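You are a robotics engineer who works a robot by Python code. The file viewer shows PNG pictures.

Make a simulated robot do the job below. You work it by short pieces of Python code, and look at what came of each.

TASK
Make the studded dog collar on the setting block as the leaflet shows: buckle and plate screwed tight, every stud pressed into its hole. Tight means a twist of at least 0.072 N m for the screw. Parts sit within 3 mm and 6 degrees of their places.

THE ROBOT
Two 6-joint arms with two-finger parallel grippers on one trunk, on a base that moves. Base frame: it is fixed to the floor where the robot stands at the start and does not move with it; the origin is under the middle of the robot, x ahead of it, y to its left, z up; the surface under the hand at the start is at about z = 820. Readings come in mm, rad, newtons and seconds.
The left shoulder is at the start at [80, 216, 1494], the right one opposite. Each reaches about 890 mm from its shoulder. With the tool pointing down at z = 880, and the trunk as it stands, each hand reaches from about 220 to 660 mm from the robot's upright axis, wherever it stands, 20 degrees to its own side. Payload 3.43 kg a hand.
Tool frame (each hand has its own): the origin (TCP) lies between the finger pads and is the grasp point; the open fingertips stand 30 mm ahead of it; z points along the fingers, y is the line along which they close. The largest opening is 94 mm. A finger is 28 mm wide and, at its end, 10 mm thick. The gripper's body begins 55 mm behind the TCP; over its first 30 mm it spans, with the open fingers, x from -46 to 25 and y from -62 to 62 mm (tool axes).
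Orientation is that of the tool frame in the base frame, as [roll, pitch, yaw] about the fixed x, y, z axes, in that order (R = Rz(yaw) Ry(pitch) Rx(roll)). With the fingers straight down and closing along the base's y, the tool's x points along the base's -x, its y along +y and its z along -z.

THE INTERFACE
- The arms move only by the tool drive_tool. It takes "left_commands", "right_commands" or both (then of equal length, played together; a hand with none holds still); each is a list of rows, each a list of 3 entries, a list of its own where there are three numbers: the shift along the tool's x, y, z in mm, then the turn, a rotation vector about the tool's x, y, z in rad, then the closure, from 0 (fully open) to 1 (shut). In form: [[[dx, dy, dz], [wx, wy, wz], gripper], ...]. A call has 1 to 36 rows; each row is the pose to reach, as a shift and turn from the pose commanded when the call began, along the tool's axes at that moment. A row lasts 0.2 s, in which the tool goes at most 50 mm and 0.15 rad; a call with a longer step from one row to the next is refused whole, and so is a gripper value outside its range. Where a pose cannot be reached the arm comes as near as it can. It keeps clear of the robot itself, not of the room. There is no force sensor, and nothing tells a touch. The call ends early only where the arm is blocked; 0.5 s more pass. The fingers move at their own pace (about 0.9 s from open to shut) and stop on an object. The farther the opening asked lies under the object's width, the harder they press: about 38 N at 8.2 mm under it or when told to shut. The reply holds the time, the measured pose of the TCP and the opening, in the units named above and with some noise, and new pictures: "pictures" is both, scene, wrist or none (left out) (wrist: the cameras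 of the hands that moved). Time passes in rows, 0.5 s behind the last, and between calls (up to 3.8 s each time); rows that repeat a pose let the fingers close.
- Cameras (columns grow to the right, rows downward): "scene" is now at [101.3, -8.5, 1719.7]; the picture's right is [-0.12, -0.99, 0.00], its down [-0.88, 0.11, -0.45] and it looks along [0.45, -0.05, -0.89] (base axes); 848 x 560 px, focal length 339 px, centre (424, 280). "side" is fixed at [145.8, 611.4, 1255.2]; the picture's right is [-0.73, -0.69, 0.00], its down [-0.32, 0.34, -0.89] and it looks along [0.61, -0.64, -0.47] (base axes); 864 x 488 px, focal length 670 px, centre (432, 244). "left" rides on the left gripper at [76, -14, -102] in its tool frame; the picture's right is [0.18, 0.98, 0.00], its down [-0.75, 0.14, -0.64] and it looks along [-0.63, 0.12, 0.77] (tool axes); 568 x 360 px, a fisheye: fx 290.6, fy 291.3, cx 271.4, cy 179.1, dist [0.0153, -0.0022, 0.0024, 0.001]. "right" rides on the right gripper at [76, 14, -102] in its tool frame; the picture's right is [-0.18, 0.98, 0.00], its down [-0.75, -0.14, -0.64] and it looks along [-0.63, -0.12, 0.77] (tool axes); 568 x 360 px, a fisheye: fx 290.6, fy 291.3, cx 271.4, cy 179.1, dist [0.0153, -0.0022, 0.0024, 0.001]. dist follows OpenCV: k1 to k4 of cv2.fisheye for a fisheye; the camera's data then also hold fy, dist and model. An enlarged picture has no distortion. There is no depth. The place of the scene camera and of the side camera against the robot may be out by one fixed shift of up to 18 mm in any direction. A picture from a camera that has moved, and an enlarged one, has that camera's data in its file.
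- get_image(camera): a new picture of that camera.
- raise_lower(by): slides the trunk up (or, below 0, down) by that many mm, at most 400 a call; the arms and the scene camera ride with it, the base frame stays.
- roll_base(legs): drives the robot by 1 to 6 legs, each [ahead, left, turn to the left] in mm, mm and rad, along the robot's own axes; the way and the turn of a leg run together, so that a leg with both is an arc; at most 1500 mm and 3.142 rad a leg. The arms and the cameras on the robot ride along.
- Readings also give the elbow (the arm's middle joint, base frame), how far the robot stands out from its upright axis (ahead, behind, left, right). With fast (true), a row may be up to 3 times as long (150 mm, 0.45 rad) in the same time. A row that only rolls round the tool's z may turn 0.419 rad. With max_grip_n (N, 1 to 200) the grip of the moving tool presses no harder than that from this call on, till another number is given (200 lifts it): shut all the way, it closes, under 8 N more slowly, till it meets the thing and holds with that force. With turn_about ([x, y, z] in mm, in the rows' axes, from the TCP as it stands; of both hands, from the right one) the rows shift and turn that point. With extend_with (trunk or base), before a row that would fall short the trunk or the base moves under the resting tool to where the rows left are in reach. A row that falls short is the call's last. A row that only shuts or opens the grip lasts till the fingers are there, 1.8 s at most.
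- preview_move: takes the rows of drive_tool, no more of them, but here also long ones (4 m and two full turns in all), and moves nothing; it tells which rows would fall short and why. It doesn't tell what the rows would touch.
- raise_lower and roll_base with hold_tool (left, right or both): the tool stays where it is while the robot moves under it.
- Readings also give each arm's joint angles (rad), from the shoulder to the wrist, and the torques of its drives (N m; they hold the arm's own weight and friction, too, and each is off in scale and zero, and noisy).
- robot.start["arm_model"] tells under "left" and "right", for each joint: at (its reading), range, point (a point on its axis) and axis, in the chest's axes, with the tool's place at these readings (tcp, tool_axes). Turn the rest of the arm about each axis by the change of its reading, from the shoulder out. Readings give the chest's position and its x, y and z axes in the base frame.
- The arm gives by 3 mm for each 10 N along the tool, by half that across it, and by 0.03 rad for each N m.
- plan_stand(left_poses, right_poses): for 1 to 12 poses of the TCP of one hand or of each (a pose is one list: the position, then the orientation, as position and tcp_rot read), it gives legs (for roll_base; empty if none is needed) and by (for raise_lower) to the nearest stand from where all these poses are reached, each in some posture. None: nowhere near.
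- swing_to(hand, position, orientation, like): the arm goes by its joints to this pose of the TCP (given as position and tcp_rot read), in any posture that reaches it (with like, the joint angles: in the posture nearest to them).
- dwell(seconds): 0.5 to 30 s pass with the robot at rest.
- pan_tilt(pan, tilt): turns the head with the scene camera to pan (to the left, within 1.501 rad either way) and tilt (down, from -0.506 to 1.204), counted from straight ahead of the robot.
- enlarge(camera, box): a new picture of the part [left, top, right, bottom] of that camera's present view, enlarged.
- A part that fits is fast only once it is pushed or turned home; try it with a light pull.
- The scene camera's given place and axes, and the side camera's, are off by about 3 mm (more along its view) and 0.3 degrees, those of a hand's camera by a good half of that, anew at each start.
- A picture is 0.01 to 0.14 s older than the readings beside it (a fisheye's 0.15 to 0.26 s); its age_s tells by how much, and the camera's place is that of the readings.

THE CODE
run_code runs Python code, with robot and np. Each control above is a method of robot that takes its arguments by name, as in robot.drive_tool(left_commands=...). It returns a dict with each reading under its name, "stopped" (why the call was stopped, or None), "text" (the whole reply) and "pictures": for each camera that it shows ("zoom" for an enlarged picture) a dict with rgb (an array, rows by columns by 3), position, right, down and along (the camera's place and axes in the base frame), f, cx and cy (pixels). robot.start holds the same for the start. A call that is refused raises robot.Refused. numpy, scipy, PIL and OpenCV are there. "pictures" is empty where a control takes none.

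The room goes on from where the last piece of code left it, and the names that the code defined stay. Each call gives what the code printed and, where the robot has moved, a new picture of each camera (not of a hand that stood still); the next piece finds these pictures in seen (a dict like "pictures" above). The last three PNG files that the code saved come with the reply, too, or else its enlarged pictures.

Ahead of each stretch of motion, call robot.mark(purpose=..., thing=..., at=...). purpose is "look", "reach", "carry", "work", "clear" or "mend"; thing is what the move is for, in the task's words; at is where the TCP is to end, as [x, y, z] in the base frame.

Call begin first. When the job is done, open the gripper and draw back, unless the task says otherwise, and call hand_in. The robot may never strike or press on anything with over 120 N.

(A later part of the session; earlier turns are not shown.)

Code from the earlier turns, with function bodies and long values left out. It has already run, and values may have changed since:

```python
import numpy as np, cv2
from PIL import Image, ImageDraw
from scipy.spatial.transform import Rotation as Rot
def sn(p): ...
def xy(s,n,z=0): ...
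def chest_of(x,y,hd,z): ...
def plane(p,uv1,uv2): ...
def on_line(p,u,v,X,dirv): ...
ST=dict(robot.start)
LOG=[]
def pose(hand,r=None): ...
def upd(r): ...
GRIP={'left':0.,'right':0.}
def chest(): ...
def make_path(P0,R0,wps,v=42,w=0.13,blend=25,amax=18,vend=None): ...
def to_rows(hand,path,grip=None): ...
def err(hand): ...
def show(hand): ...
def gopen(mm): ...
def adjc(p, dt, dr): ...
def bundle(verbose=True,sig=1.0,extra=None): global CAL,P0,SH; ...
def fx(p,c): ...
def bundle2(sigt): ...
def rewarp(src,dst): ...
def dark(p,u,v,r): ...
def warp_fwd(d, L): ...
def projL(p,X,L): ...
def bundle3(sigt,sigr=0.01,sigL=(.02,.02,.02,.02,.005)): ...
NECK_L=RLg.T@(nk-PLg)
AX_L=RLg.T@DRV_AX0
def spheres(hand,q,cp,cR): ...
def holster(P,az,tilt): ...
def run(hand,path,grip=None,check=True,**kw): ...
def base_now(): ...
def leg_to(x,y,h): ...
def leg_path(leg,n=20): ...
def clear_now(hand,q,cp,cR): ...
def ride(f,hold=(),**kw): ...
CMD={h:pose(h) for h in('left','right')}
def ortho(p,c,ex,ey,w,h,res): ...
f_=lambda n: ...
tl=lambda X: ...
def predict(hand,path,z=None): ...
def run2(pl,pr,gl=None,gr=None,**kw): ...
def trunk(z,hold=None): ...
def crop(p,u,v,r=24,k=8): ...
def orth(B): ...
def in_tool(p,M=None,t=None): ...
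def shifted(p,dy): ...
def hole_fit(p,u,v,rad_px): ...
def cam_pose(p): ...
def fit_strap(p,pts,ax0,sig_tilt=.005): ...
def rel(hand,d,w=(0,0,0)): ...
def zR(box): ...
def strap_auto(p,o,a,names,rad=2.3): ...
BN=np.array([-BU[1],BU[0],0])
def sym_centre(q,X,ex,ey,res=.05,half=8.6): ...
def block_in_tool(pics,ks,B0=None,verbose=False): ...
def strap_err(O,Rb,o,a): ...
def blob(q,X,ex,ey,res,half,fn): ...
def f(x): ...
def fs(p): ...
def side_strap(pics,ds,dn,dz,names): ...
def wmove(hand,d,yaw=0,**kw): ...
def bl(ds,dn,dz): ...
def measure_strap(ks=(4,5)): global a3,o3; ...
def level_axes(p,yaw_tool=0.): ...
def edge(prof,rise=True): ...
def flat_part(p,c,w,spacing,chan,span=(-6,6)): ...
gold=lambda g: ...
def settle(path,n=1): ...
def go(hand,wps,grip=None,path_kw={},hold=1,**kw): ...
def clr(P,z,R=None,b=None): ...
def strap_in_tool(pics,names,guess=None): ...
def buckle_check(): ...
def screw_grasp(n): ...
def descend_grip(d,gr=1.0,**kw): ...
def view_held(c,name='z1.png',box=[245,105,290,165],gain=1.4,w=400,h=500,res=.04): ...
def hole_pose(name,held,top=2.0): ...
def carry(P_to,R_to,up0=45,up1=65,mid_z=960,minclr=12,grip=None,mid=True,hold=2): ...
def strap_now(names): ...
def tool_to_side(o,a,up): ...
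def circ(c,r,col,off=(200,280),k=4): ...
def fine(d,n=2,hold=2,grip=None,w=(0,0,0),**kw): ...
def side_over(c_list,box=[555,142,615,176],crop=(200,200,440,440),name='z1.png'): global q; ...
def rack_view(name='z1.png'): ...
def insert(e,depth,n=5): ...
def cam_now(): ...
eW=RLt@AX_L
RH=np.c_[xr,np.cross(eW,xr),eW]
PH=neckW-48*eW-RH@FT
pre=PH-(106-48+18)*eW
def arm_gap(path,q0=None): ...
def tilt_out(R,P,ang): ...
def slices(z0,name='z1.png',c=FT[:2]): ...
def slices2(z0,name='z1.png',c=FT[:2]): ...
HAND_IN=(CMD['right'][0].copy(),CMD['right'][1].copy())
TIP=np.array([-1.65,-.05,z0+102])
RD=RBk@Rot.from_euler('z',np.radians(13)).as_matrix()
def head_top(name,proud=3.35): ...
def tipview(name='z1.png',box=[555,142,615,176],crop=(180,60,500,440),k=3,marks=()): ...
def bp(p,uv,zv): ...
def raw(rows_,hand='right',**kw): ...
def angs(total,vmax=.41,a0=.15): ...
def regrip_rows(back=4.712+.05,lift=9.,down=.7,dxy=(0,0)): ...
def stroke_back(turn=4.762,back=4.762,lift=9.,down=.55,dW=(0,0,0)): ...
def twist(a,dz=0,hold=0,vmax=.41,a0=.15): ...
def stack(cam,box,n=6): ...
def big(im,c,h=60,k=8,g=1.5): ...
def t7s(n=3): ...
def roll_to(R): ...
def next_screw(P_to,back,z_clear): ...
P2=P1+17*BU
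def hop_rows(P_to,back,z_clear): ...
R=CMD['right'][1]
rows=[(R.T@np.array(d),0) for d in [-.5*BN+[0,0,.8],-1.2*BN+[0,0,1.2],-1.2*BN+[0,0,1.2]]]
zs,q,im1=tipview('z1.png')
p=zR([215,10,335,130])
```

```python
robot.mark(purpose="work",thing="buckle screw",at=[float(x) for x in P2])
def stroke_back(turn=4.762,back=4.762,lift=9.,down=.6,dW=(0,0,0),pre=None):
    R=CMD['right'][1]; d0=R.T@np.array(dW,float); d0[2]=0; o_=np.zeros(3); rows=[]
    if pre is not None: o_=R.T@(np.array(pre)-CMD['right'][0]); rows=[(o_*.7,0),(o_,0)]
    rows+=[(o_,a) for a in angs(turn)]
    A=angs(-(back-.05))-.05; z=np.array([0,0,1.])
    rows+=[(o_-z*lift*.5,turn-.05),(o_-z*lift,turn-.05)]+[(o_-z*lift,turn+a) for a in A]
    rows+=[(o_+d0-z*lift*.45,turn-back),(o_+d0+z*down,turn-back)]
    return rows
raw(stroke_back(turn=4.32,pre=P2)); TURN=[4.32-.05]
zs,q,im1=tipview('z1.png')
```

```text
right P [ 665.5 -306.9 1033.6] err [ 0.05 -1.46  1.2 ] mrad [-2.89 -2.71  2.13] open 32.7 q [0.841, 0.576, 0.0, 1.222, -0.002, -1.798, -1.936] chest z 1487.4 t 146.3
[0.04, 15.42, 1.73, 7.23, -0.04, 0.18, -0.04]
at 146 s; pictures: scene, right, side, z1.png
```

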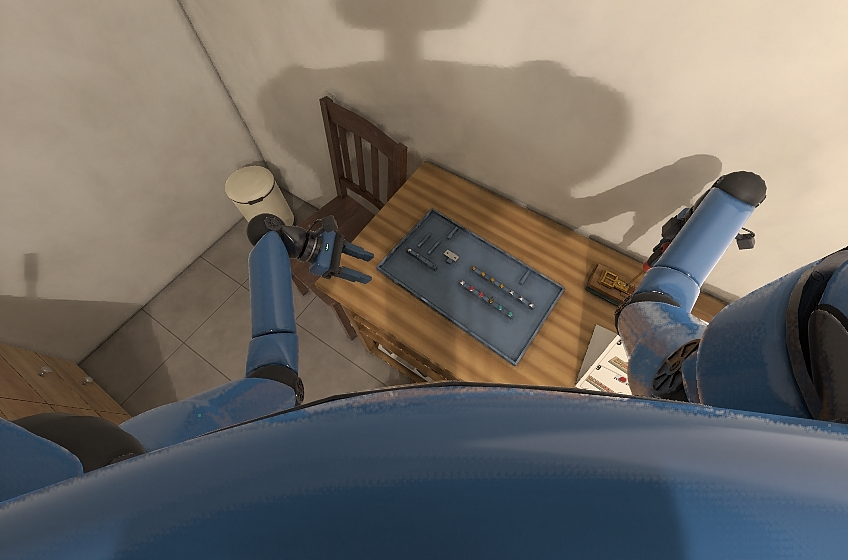

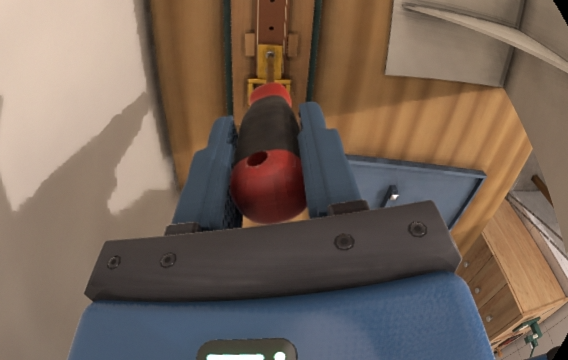

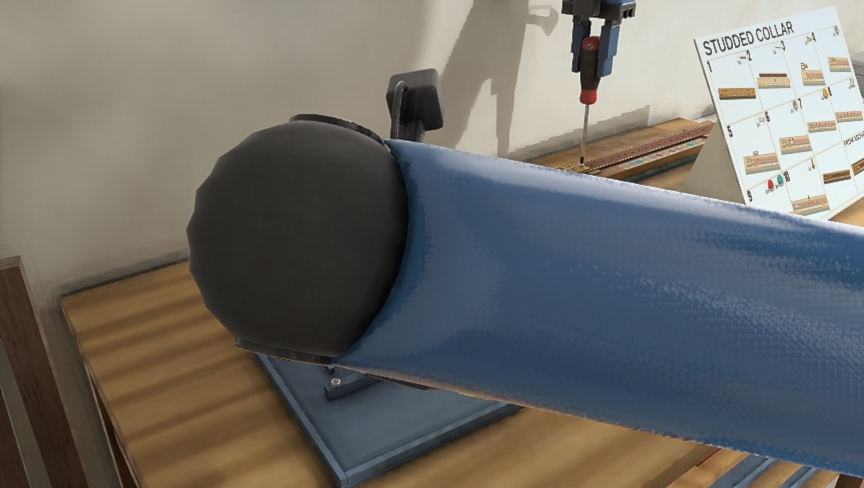

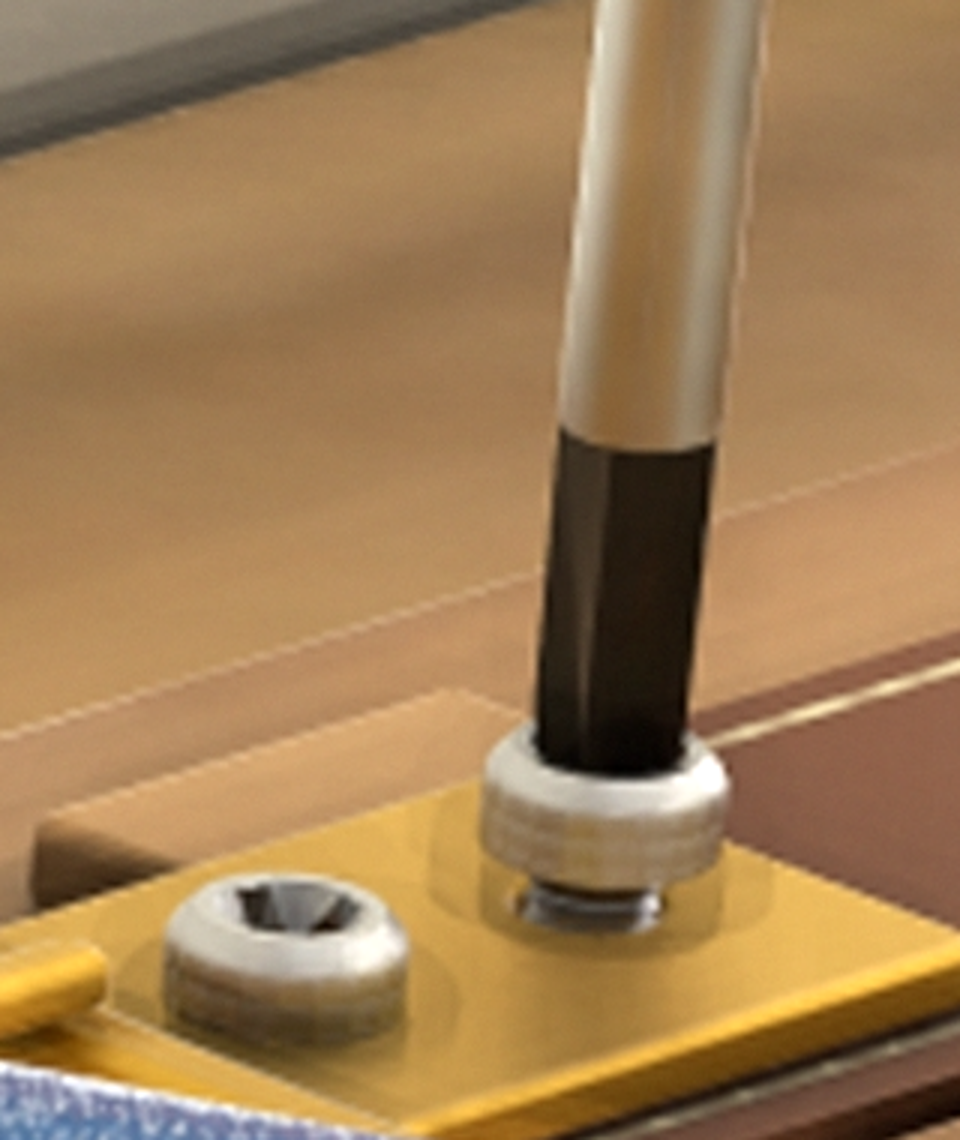

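```python
raw(stroke_back(dW=-.7*BN,down=.9)); TURN[0]+=4.712
zs,q,ia=tipview(None)
raw(stroke_back()); TURN[0]+=4.712
zs,q,ib=tipview(None)
raw(stroke_back()); TURN[0]+=4.712
zs,q,ic=tipview(None)
def strip(ims,name,box=(100,400,860,1100),k=.5):
    Image.fromarray(np.hstack([np.array(i.crop(box).resize((int((box[2]-box[0])*k),int((box[3]-box[1])*k)))) for i in ims])).save(name)
strip([ia,ib,ic],'z1.png'); print(np.degrees(TURN[0]))
```

```text
right P [ 664.7 -305.7 1033.4] err [-0.06 -0.38  1.9 ] mrad [ 0.1  -2.59 -2.87] open 32.7 q [0.841, 0.574, 0.0, 1.223, 0.0, -1.796, -1.932] chest z 1487.4 t 153.0
[0.16, 14.59, 1.77, 6.85, -0.02, -0.05, -0.09]
right P [ 664.3 -306.6 1032.6] err [-0.46 -1.28  1.7 ] mrad [-0.94 -1.63  2.13] open 32.7 q [0.841, 0.574, 0.0, 1.222, -0.002, -1.794, -1.937] chest z 1487.4 t 159.8
[0.47, 14.89, 1.72, 5.93, 0.11, -0.21, -0.13]
right P [ 665.4 -306.1 1032.6] err [ 0.64 -0.78  2.3 ] mrad [ 0.14 -3.59  0.13] open 32.7 q [0.843, 0.572, 0.0, 1.225, 0.002, -1.792, -1.934] chest z 1487.4 t 166.6
[0.49, 14.75, 1.71, 7.01, -0.17, -0.15, -0.05]
1054.586117717793
at 167 s; pictures: scene, side, z1.png
```

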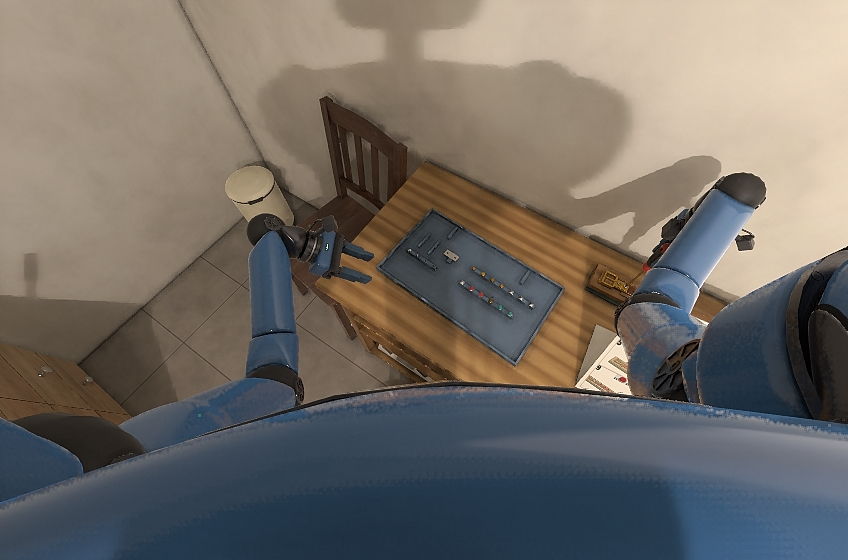

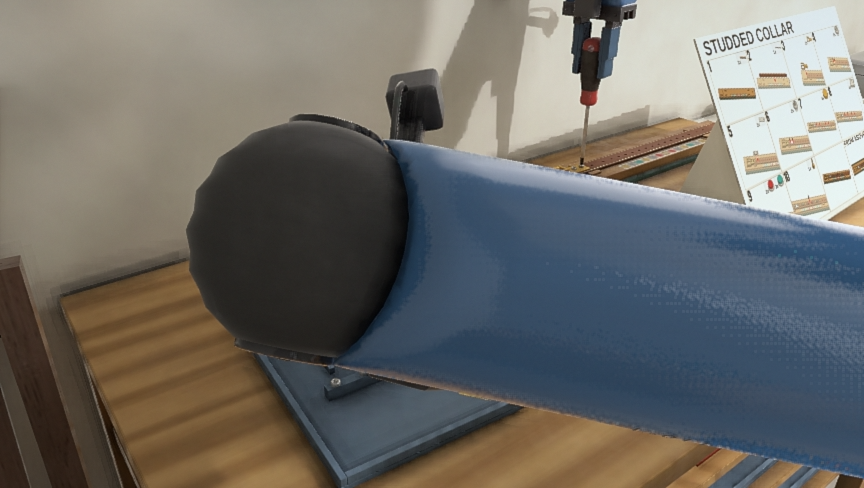

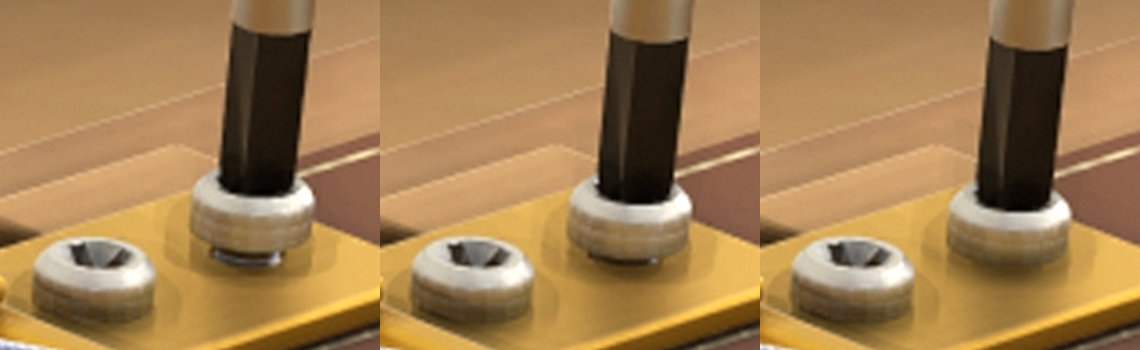

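```python
raw(stroke_back(turn=3.19,back=3.19,down=.4)); TURN[0]+=3.14
zs,q,ia=tipview(None)
def last_stroke(a,dz=4.):
    A=angs(a,vmax=.36,a0=.12); rows=[((0,0,dz*.7),0),((0,0,dz),.02)]+[((0,0,dz),x+.02) for x in A]
    raw(rows); TURN[0]+=a-.03; print('turned',np.degrees(TURN[0]))
last_stroke(np.radians(1440)-TURN[0]+.03)
t7s(2)
zs,q,ib=tipview(None); strip([ia,ib],'z1.png',k=.7)
```

```text
right P [ 666.1 -305.3 1032. ] err [1.34 0.02 2.1 ] mrad [-7.94 -1.88 -4.87] open 32.7 q [0.838, 0.572, 0.0, 1.222, -0.007, -1.791, -1.927] chest z 1487.4 t 171.8
[0.57, 14.94, 1.65, 6.02, 0.29, -0.14, -0.13]
right P [ 665.1 -305.5 1030.9] err [ 0.34 -0.18  5.  ] mrad [-5.15 -3.71  3.69] open 32.7 q [0.841, 0.571, 0.0, 1.223, -0.002, -1.789, 1.7] chest z 1486.3 t 175.2
[0.17, 12.04, 1.65, 5.22, -0.08, 0.3, 0.05]
turned 1440.0
t7 [0.05, 0.03, 0.0] mean over zero 0.07666666666666667
at 176 s; pictures: scene, right, side, z1.png
```

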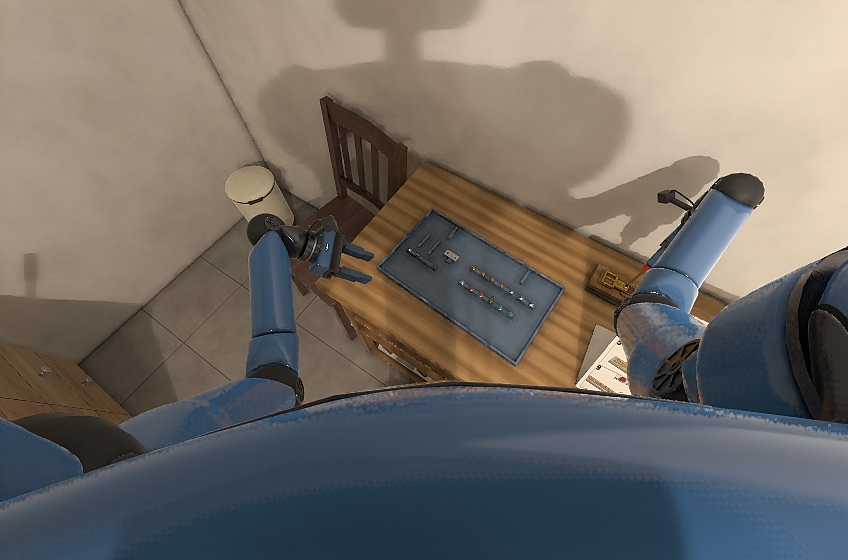

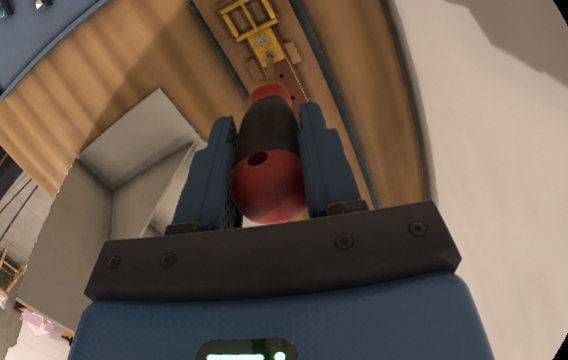

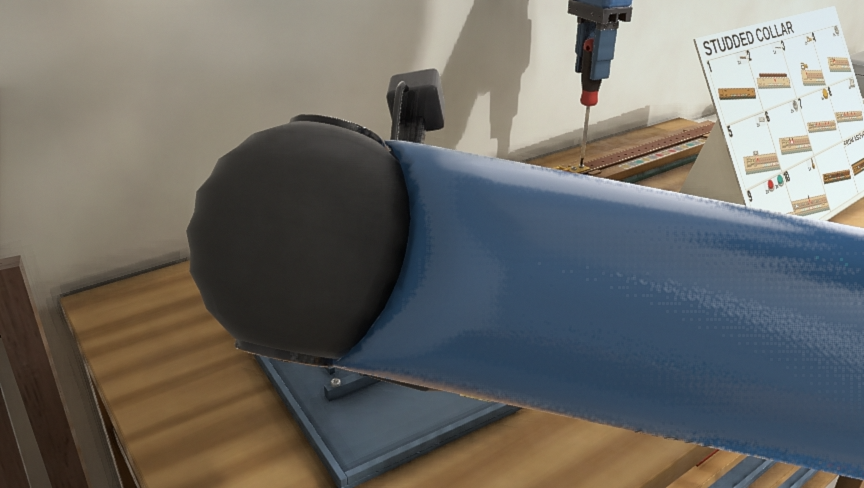

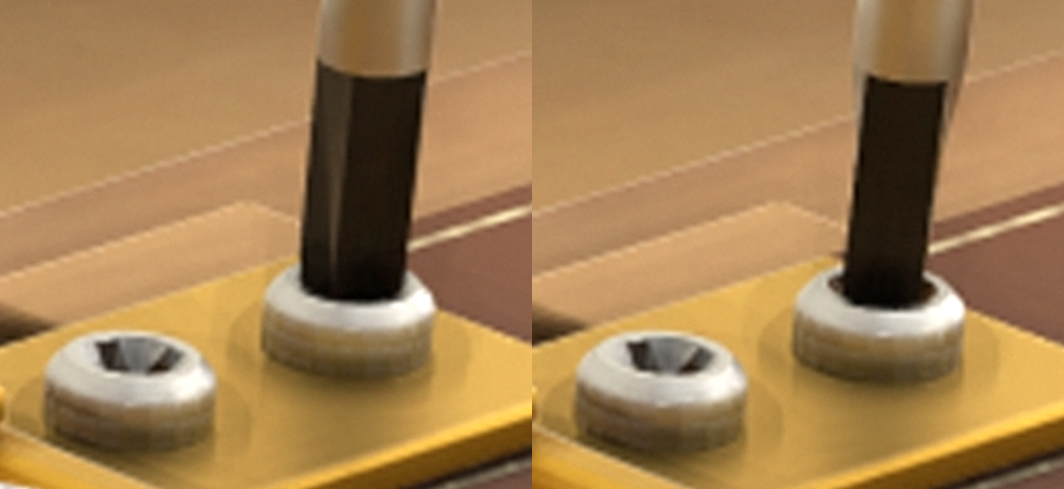

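```python
twist(.6,dz=1.5,vmax=.2,a0=.12); t7s(2)
zs,q,ib=tipview(None); strip([ia,ib],'z1.png',k=.7)
```

```text
right P [ 665.5 -305.9 1030.9] err [ 0.74 -0.58  6.5 ] mrad [-1.27 -3.02  3.68] open 32.7 q [0.841, 0.576, 0.0, 1.213, 0.0, -1.787, 2.299] chest z 1485.6 t 177.3
[0.64, 11.07, 1.75, 3.62, 0.15, 0.41, 0.11]
turned 1474.3774677078495 t7 0.11
t7 [0.11, 0.11, 0.07] mean over zero 0.14666666666666667
at 178 s; pictures: scene, right, side, z1.png
```

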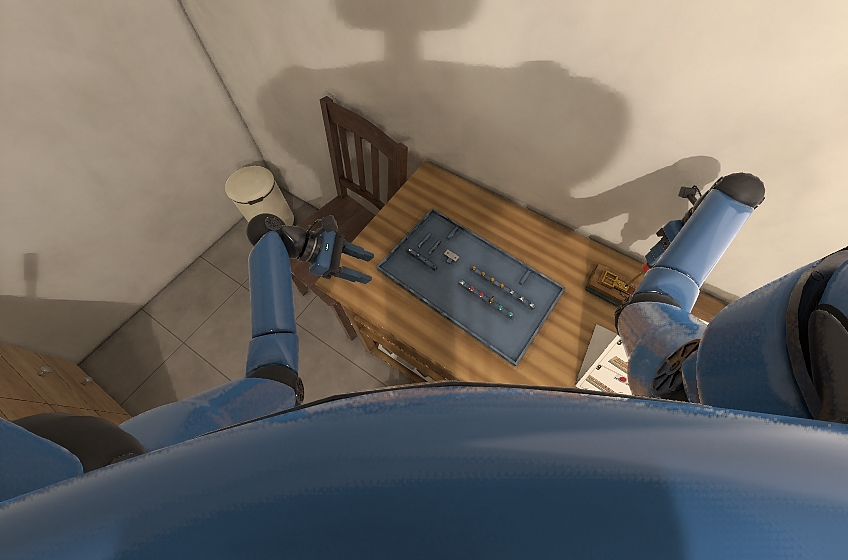

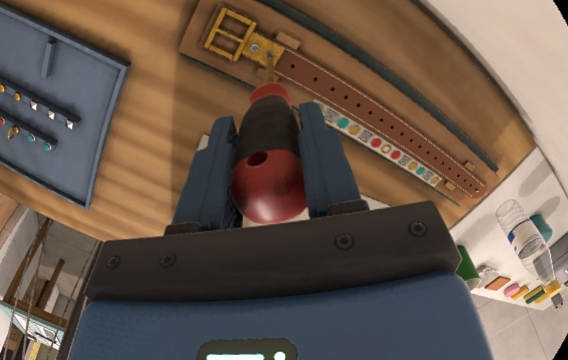

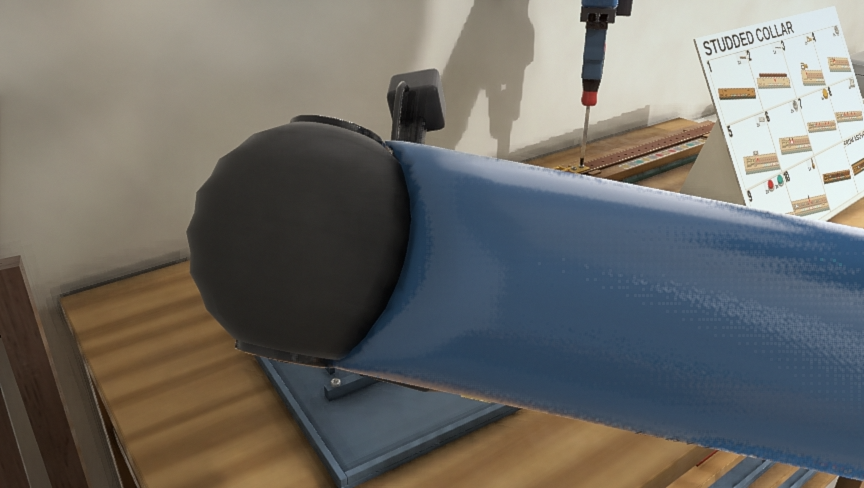

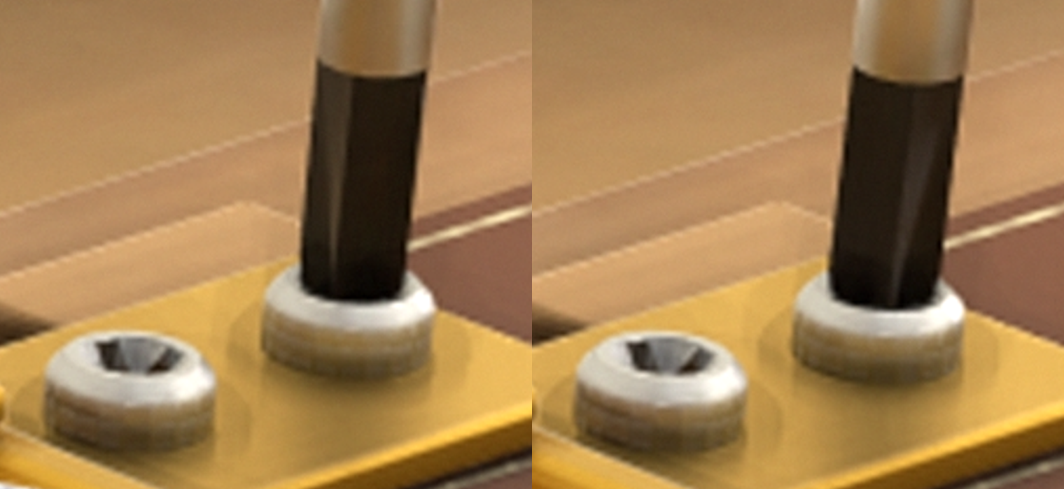

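```python
robot.mark(purpose="clear",thing="buckle screw",at=[float(x) for x in CMD['right'][0]+[0,0,14]])
raw([((0,0,-2),-.03),((0,0,-5),-.04),((0,0,-7.5),-.04),((0,0,-10),-.04),((0,0,-14),-.04)])
zs,q,ib=tipview('z1.png')
print(HAND_IN[0],Rot.from_matrix(HAND_IN[1]).as_euler('xyz'),Rot.from_matrix(RH.T@HAND_IN[1]).as_rotvec(),eW,pre,PH)
for l in LOG:
    if 70<l['time']<94: print(l['time'],l['right_position'],l['right_joint angles'],l['right_opening'],l['left_position'],l['left_opening'])
```

```text
right P [ 664.6 -305.2 1037.1] err [-0.16  0.12 -1.3 ] mrad [-3.06 -1.89 -1.32] open 32.7 q [0.841, 0.569, 0.0, 1.248, -0.002, -1.812, 2.264] chest z 1487.1 t 179.6
[0.45, 17.63, 1.75, 8.17, -0.06, -0.08, -0.08]
[ 375.17  295.5  1067.03] [-3.14  0.61 -1.19] [-0.  0. -0.] [-0.21  0.53 -0.82] [ 392.14  252.52 1126.24] [ 376.01  292.91 1063.92]
70.2 [666.8, -313.9, 891.1] [0.855, 0.689, 0.0, 0.567, 0.002, -1.257, -1.728] 8.2 [355.4, 344.7, 1026.7] 26.2
71.2 [662.7, -310.1, 890.3] [0.852, 0.656, 0.0, 0.623, 0.002, -1.278, -1.733] 8.2 [355.6, 344.8, 1026.7] 26.2
71.7 [662.5, -310.0, 890.4] [0.852, 0.656, 0.0, 0.623, 0.002, -1.278, -1.731] 8.2 [355.4, 344.9, 1026.7] 26.2
72.2 [662.4, -310.0, 890.4] [0.852, 0.656, 0.0, 0.623, 0.002, -1.278, -1.731] 8.2 [355.4, 344.9, 1026.7] 26.2
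73.2 [662.5, -310.0, 890.4] [0.852, 0.656, 0.0, 0.623, 0.002, -1.278, -1.731] 8.2 [355.4, 344.9, 1026.7] 26.2
74.2 [663.1, -310.4, 890.4] [0.852, 0.661, 0.0, 0.613, 0.002, -1.272, -1.733] 8.2 [355.4, 344.9, 1026.7] 26.2
75.1 [664.9, -312.1, 889.4] [0.853, 0.672, 0.0, 0.59, 0.002, -1.26, -1.733] 8.2 [355.5, 344.8, 1026.7] 26.2
76.4 [663.7, -312.7, 884.1] [0.853, 0.686, 0.0, 0.546, 0.002, -1.232, -1.735] 8.2 [355.3, 345.0, 1026.7] 26.2
77.4 [662.6, -312.0, 884.5] [0.852, 0.679, 0.0, 0.562, 0.002, -1.241, -1.733] 17.9 [355.4, 344.9, 1026.7] 26.2
82.3 [393.7, 252.9, 1123.7] [-0.248, 0.223, 0.0, 1.957, 0.586, -1.866, -0.927] 52.0 [355.3, 344.9, 1026.7] 26.2
82.8 [393.8, 252.9, 1123.7] [-0.246, 0.222, 0.0, 1.957, 0.586, -1.866, -0.927] 52.0 [355.3, 345.0, 1026.7] 26.2
84.9 [375.8, 294.7, 1064.3] [-0.349, 0.208, 0.0, 1.775, 0.531, -1.651, -0.956] 52.0 [355.4, 345.0, 1026.7] 26.2
86.3 [375.8, 294.8, 1064.6] [-0.349, 0.208, 0.0, 1.777, 0.529, -1.649, -0.955] 32.9 [354.9, 344.8, 1026.6] 26.2
87.5 [375.2, 293.9, 1064.5] [-0.351, 0.208, 0.0, 1.777, 0.529, -1.651, -0.955] 32.9 [355.3, 345.1, 1027.0] 50.4
92.2 [669.7, -289.4, 1044.7] [0.812, 0.576, 0.0, 1.26, 0.003, -1.834, -1.464] 32.9 [355.2, 344.8, 1026.9] 50.4
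92.7 [669.7, -289.1, 1044.9] [0.812, 0.576, 0.0, 1.26, 0.003, -1.834, -1.464] 32.7 [355.2, 344.9, 1026.9] 50.4
93.8 [668.7, -290.6, 1034.1] [0.813, 0.571, 0.0, 1.234, 0.002, -1.803, -1.466] 32.7 [354.2, 345.5, 1026.6] 50.4
(path, q0=None)
at 180 s; pictures: scene, right, side, z1.png
```

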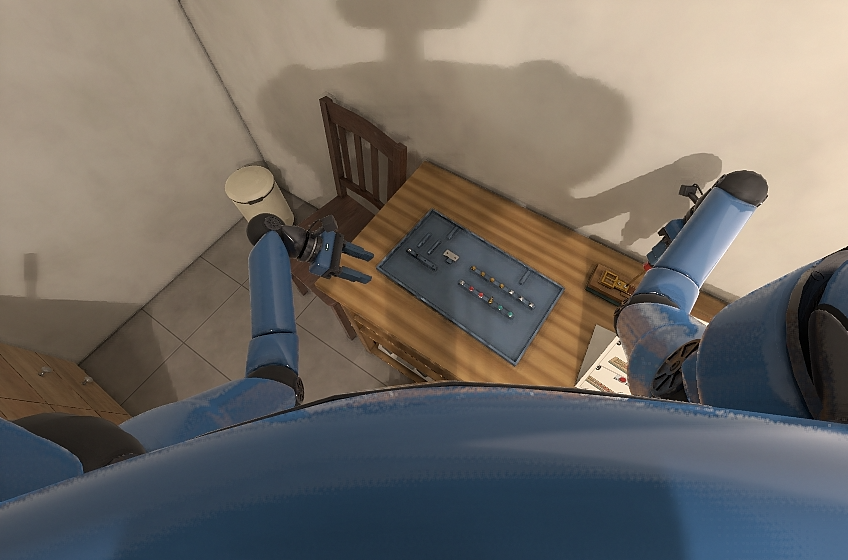

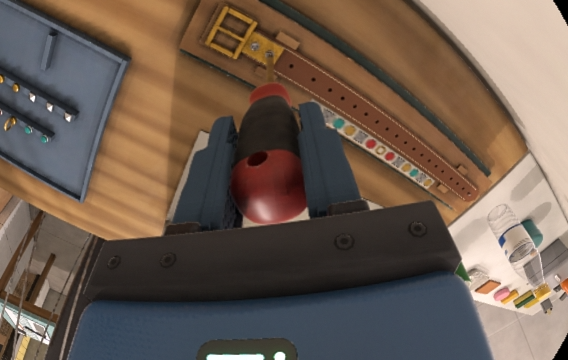

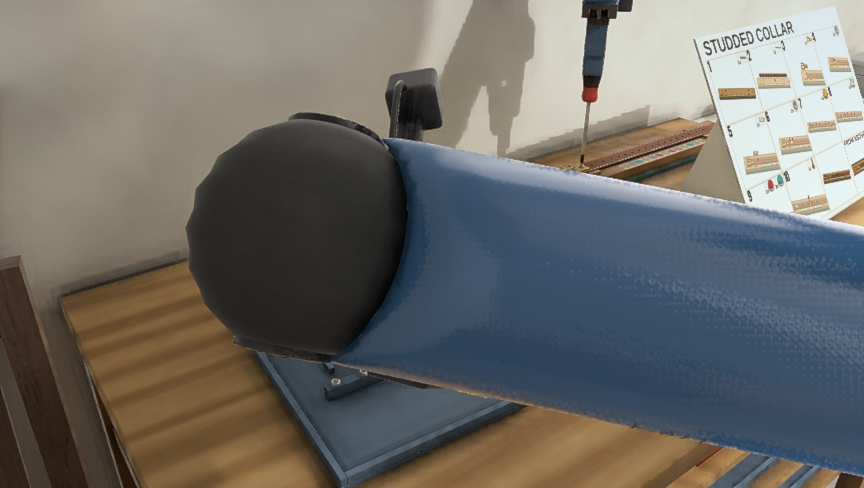

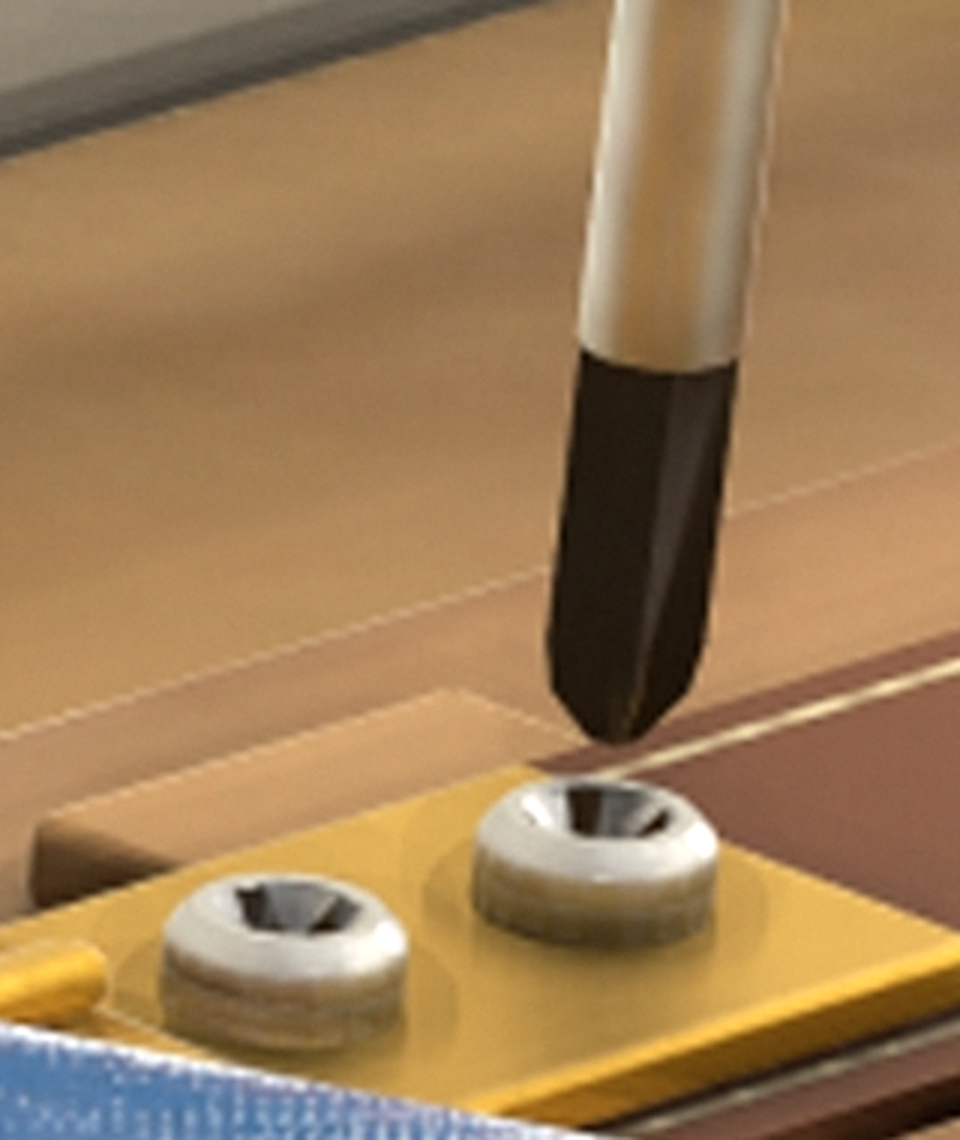

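```python
p=zR([410,130,510,230]); Image.fromarray(p['rgb']).save('z1.png')
def rollz(R,a): return R@Rot.from_rotvec([0,0,a]).as_matrix()
def to_holster_path(dz=0.):
    P,R=CMD['right']; a=roll_to(RD); 
    if a>0: a-=2*np.pi
    a=-a   # present roll beyond RD
    if a>5.5: a-=2*np.pi
    PI=HAND_IN[0]+[0,0,dz]; E=PI+RH@[50,0,-25]; M2=xy(10,650,1075); M3=M2*.45+E*.55+[15,0,0]
    tot=a+.78
    wps=[(P+[0,0,35],rollz(R,-.07*tot)),(M2,tilt_out(rollz(RD,a-.36*tot),M2,.25)),(M3,tilt_out(rollz(RD,a-.72*tot),M3,.5)),(E,RH),(PI,RH)]
    return make_path(P,R,wps,w=.145,blend=22,amax=16,vend=8)
path=to_holster_path(); print(len(path))
pr,qq=predict('right',path); g=arm_gap(path)
for (P_,R_),c,gg in zip(path,pr,g): print(P_.round(),sn(P_).round(),(P_+R_@TIP).round(),c[0],gg)
print(robot.preview_move(right_commands=to_rows('right',path[:36]))['text'])
```

```text
37
[ 665. -305. 1043.] [183. 708.] [ 663. -306.  861.] 71 (357, 71, -1.83, 2.23, 0.0)
[ 665. -305. 1053.] [183. 708.] [ 663. -306.  872.] 74 (357, 74, -1.86, 2.14, 0.0)
[ 665. -305. 1068.] [182. 708.] [ 664. -306.  887.] 79 (358, 79, -1.9, 2.0, 0.0)
[ 663. -292. 1074.] [170. 704.] [ 665. -296.  892.] 80 (356, 80, -1.92, 1.88, 0.0)
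[ 660. -273. 1074.] [152. 698.] [ 667. -279.  893.] 81 (353, 81, -1.92, 1.78, 0.0)
[ 657. -254. 1074.] [134. 692.] [ 669. -261.  893.] 85 (351, 85, -1.91, 1.67, 0.0)
[ 654. -235. 1074.] [115. 686.] [ 671. -243.  894.] 91 (348, 91, -1.9, 1.57, 0.0)
[ 651. -216. 1074.] [ 97. 679.] [ 674. -224.  895.] 96 (346, 96, -1.89, 1.46, 0.0)
[ 649. -197. 1074.] [ 79. 673.] [ 676. -205.  896.] 97 (344, 97, -1.88, 1.36, 0.0)
[ 646. -177. 1075.] [ 60. 667.] [ 679. -184.  897.] 100 (342, 100, -1.87, 1.26, 0.0)
[ 643. -158. 1075.] [ 42. 661.] [ 681. -163.  898.] 105 (340, 105, -1.85, 1.16, 0.0)
[ 640. -139. 1075.] [ 24. 655.] [ 683. -142.  899.] 112 (338, 112, -1.84, 1.06, 0.0)
[ 635. -120. 1075.] [  6. 646.] [ 682. -120.  900.] 118 (336, 118, -1.82, 0.95, 0.0)
[ 625. -102. 1074.] [-10. 633.] [ 677. -101.  901.] 123 (333, 123, -1.8, 0.85, 0.0)
[ 615.  -85. 1073.] [-25. 620.] [672. -82. 901.] 130 (314, 130, -1.78, 0.75, 0.0)
[ 604.  -67. 1072.] [-41. 607.] [666. -61. 902.] 138 (298, 138, -1.76, 0.65, 0.0)
[ 594.  -49. 1072.] [-57. 593.] [660. -40. 903.] 148 (284, 148, -1.73, 0.55, 0.0)
[ 584.  -32. 1071.] [-72. 580.] [653. -19. 904.] 159 (273, 159, -1.71, 0.46, 0.0)
[ 573.  -14. 1070.] [-88. 567.] [646.   4. 905.] 172 (263, 172, -1.68, 0.36, 0.0)
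[ 563.    4. 1069.] [-103.  553.] [638.  26. 906.] 185 (247, 185, -1.66, 0.26, 0.0)
[ 553.   22. 1069.] [-119.  540.] [629.  49. 907.] 200 (226, 200, -1.64, 0.16, 0.0)
[ 542.   39. 1068.] [-135.  527.] [620.  72. 907.] 215 (207, 215, -1.61, 0.06, 0.0)
[ 532.   57. 1067.] [-150.  514.] [609.  95. 908.] 232 (188, 232, -1.59, -0.03, 0.0)
[ 522.   75. 1066.] [-166.  500.] [598. 119. 908.] 248 (171, 248, -1.58, -0.13, 0.0)
[ 509.   93. 1066.] [-182.  484.] [579. 148. 908.] 252 (157, 252, -1.57, -0.23, 0.0)
[ 495.  111. 1065.] [-197.  468.] [556. 178. 907.] 254 (145, 254, -1.57, -0.34, 0.0)
[ 482.  129. 1064.] [-212.  451.] [532. 206. 908.] 256 (133, 256, -1.58, -0.44, 0.0)
[ 468.  147. 1063.] [-228.  435.] [506. 232. 908.] 257 (120, 257, -1.59, -0.54, 0.0)
[ 455.  165. 1062.] [-243.  419.] [479. 257. 908.] 259 (97, 259, -1.6, -0.63, 0.0)
[ 441.  183. 1062.] [-258.  402.] [452. 280. 909.] 261 (75, 261, -1.62, -0.73, 0.0)
[ 428.  201. 1061.] [-274.  386.] [424. 301. 909.] 263 (52, 263, -1.64, -0.82, 0.0)
[ 415.  219. 1060.] [-289.  369.] [396. 319. 910.] 265 (31, 265, -1.67, -0.92, 0.0)
[ 402.  235. 1059.] [-303.  354.] [371. 334. 911.] 266 (12, 266, -1.69, -1.0, 0.0)
[ 390.  259. 1061.] [-324.  338.] [351. 357. 914.] 270 (-10, 270, -1.69, -1.01, 0.0)
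[ 382.  278. 1064.] [-342.  327.] [343. 376. 917.] 275 (-30, 275, -1.67, -0.98, 0.0)
[ 377.  290. 1066.] [-353.  320.] [338. 388. 919.] 278 (-36, 278, -1.65, -0.96, 0.0)
[ 375.  295. 1067.] [-357.  317.] [336. 393. 919.] 280 (-33, 280, -1.65, -0.95, 0.0)
right hand would fall short: row 24, 25, 26, 27, 28, 29, 30, 31, 32, 33, 34, 35, 36 (row 24: joint 5 at its end (1 is at the shoulder); short by 13.0 mm and 3.857 rad; another posture of the arm reaches the last pose; with extend_with the robot looks for a place from which the rows are in reach)
at 180 s; pictures: scene, side, z1.png
```

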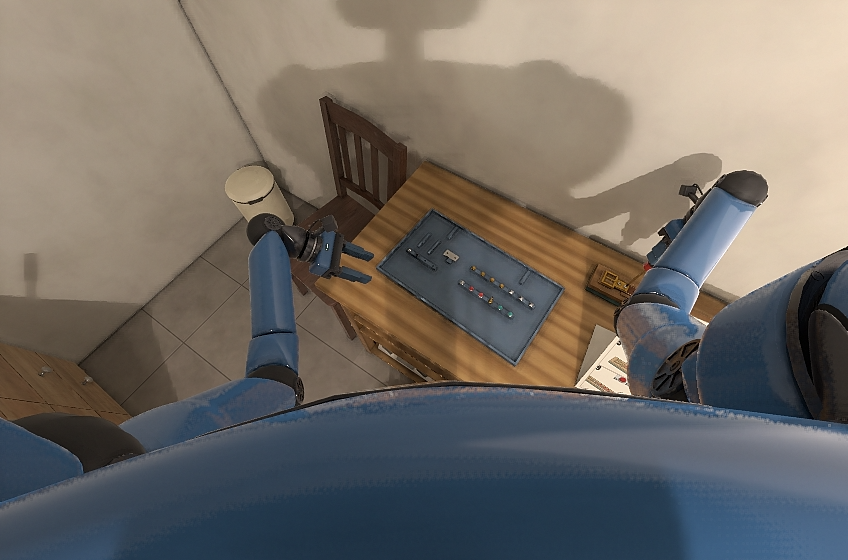

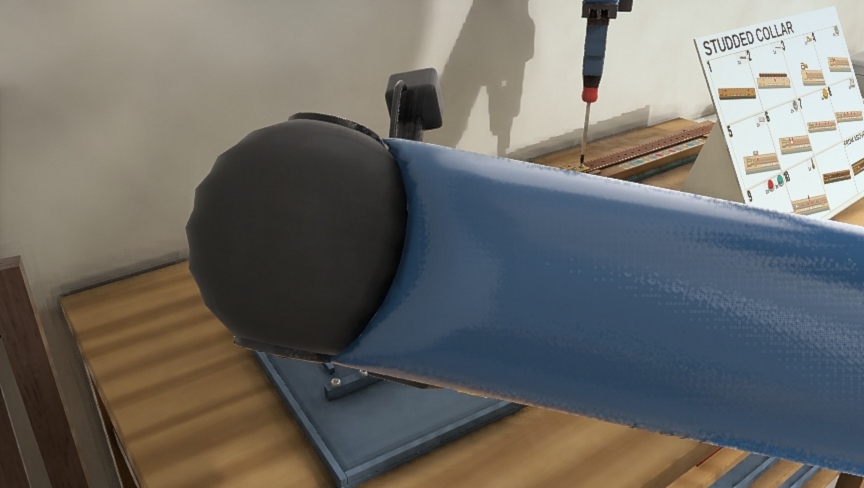

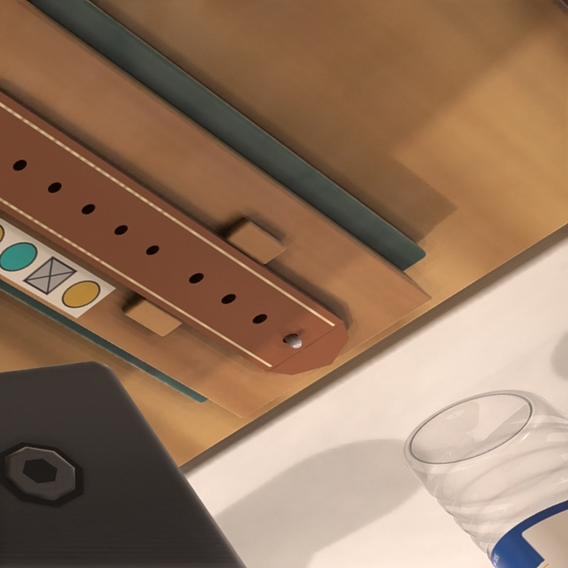

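```python
def to_rows(hand,path,grip=None):
    P0,R0=CMD[hand]; n=len(path)
    g=[GRIP[hand]]*n if grip is None else ([grip]*n if np.isscalar(grip) else list(grip))
    out=[]; prev=np.zeros(3)
    for (P,R),gi in zip(path,g):
        w=Rot.from_matrix(R0.T@R).as_rotvec(); a=np.linalg.norm(w)
        if a>1e-6:
            w2=w*(1-2*np.pi/a)
            if np.linalg.norm(w2-prev)<np.linalg.norm(w-prev): w=w2
        prev=w; out.append([[float(x) for x in R0.T@(P-P0)],[float(x) for x in w],float(gi)])
    return out
def to_holster_path(dz=0.,w=.148):
    P,R=CMD['right']; a=-roll_to(RD)
    if a<-.7: a+=2*np.pi
    PI=HAND_IN[0]+[0,0,dz]; E=PI+RH@[62,0,-28]; M2=xy(10,650,1075); M3=M2*.45+E*.55+[15,0,0]
    tot=a+.78
    wps=[(P+[0,0,35],rollz(R,-.07*tot)),(M2,tilt_out(rollz(RD,a-.38*tot),M2,.25)),(M3,tilt_out(rollz(RD,a-.72*tot),M3,.5)),(E,RH),(PI,RH)]
    return make_path(P,R,wps,w=w,blend=20,amax=20,vend=9)
path=to_holster_path(); print(len(path))
PL,RLn=CMD['left']; print(NECK_L,AX_L)
for P_,R_ in path[-9:]:
    print([ (RLn.T@(P_+R_@[TIP[0],0,z]-PL)).round() for z in (30,63,181)])
rows=to_rows('right',path); W=np.array([r_[1] for r_ in rows]); print(np.linalg.norm(np.diff(W,axis=0),axis=1).max())
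print(robot.preview_move(right_commands=rows[:36])['text'])
```

```text
36
[-15.85  -0.89  23.18] [-1.   -0.    0.05]
[array([131., -36., 154.]), array([101., -47., 161.]), array([ -9., -84., 186.])]
[array([116., -28., 136.]), array([ 85., -37., 142.]), array([-28., -67., 161.])]
[array([101., -20., 119.]), array([ 69., -27., 123.]), array([-46., -49., 137.])]
[array([ 86., -12., 101.]), array([ 54., -16., 104.]), array([-63., -29., 114.])]
[array([72., -4., 84.]), array([39., -5., 86.]), array([-79.,  -9.,  93.])]
[array([56., -0., 57.]), array([23., -0., 59.]), array([-95.,  -1.,  65.])]
[array([45., -0., 36.]), array([12., -0., 37.]), array([-106.,   -1.,   44.])]
[array([38., -0., 22.]), array([ 5., -0., 24.]), array([-113.,   -1.,   30.])]
[array([35., -0., 17.]), array([ 2., -0., 19.]), array([-116.,   -1.,   25.])]
0.2112616670767157
every row is in reach
at 180 s; pictures: scene, side
```

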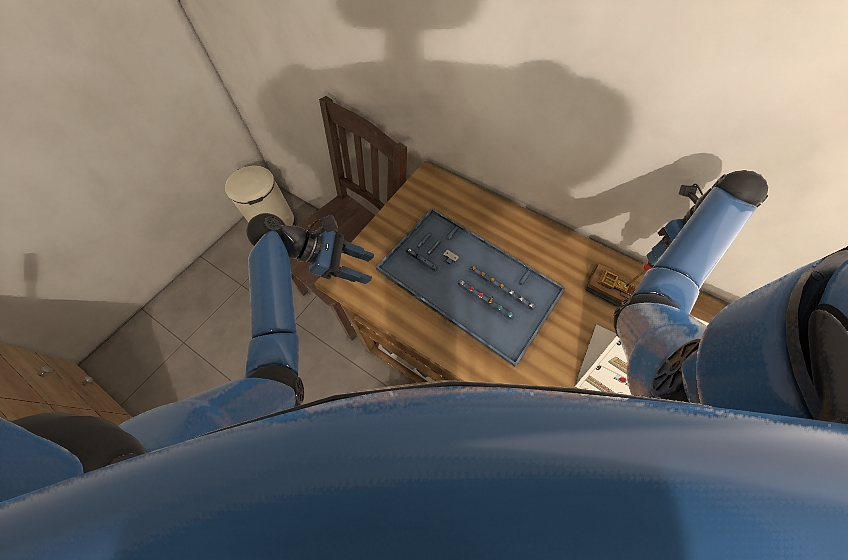

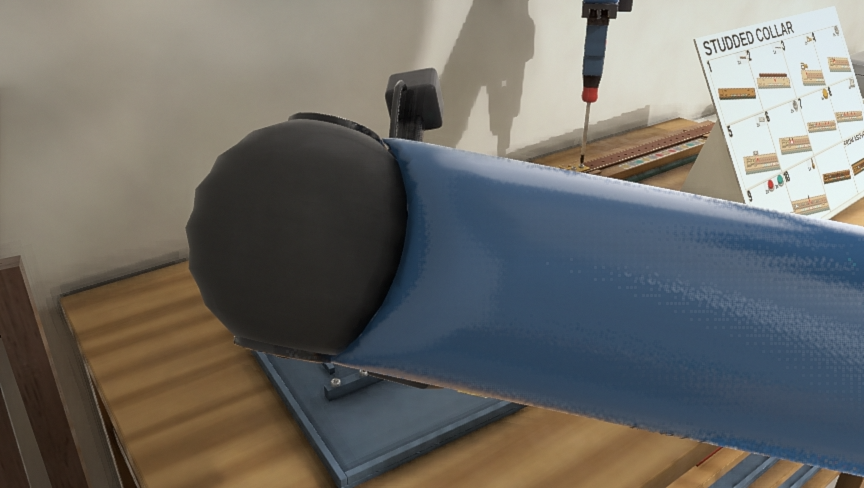

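```python
robot.mark(purpose="carry",thing="screwdriver",at=[float(x) for x in HAND_IN[0]])
try:
    run('right',path)
except robot.Refused as e:
    print('refused',e)
show('right')
pl=robot.get_image(camera='left')['pictures']['left']; Image.fromarray(pl['rgb']).save('z1.png')
```

```text
right P [ 373.2  293.5 1063.1] err [-1.97 -2.   -3.93] mrad [ 0.7  -2.76 -3.69] open 32.7 q [-0.351, 0.202, 0.0, 1.78, 0.529, -1.651, -0.951] chest z 1487.1 t 187.1
at 187 s; pictures: scene, right, side, z1.png
```

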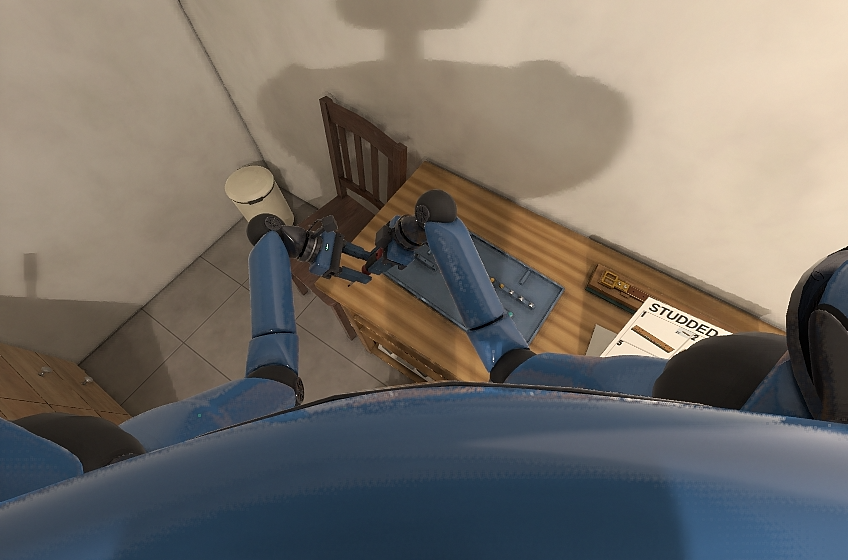

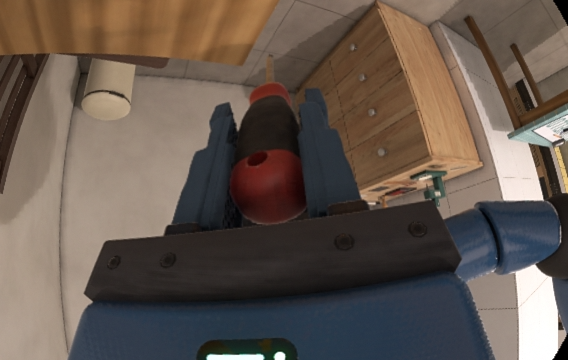

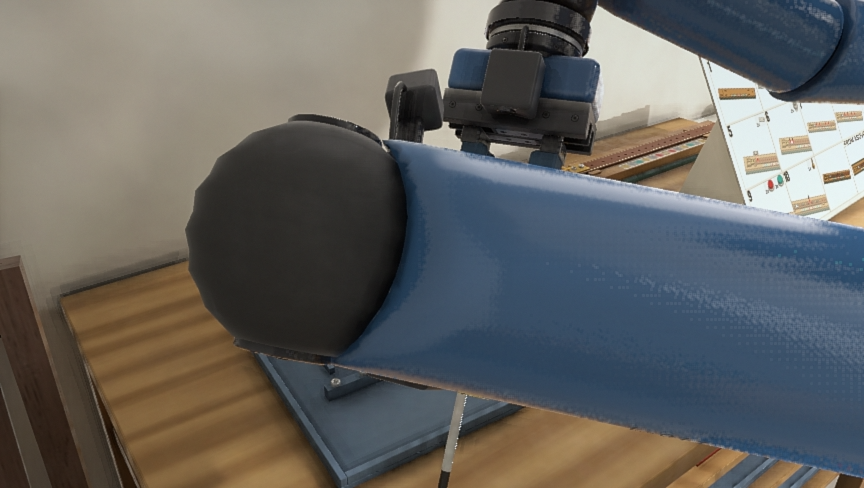

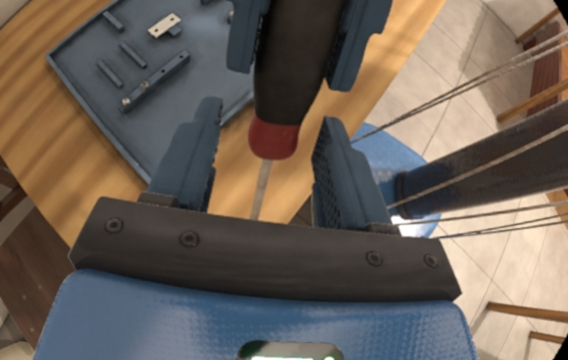

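```python
robot.mark(purpose="reach",thing="screwdriver",at=[float(x) for x in CMD['left'][0]])
pr_=wmove('right',[1.8,.9,1.0])
run2([CMD['left']]*4,[pr_]*4,gl=1.0)
show('left'); show('right')
assert 24<ST['left_opening']<29
```

```text
left P [ 355.7  344.9 1026.4] err [ 0.7 -0.1  0.4] mrad [-2.81 -2.19  0.08] open 26.6 q [0.096, 0.236, 0.0, 1.482, 0.925, -1.843, 1.546] chest z 1487.1 t 188.2
right P [ 375.7  293.6 1065. ] err [-1.27 -2.8  -3.03] mrad [1.94 2.17 0.17] open 32.7 q [-0.346, 0.211, 0.0, 1.775, 0.534, -1.656, -0.953] chest z 1487.1 t 188.2
at 188 s; pictures: scene, left, side
```

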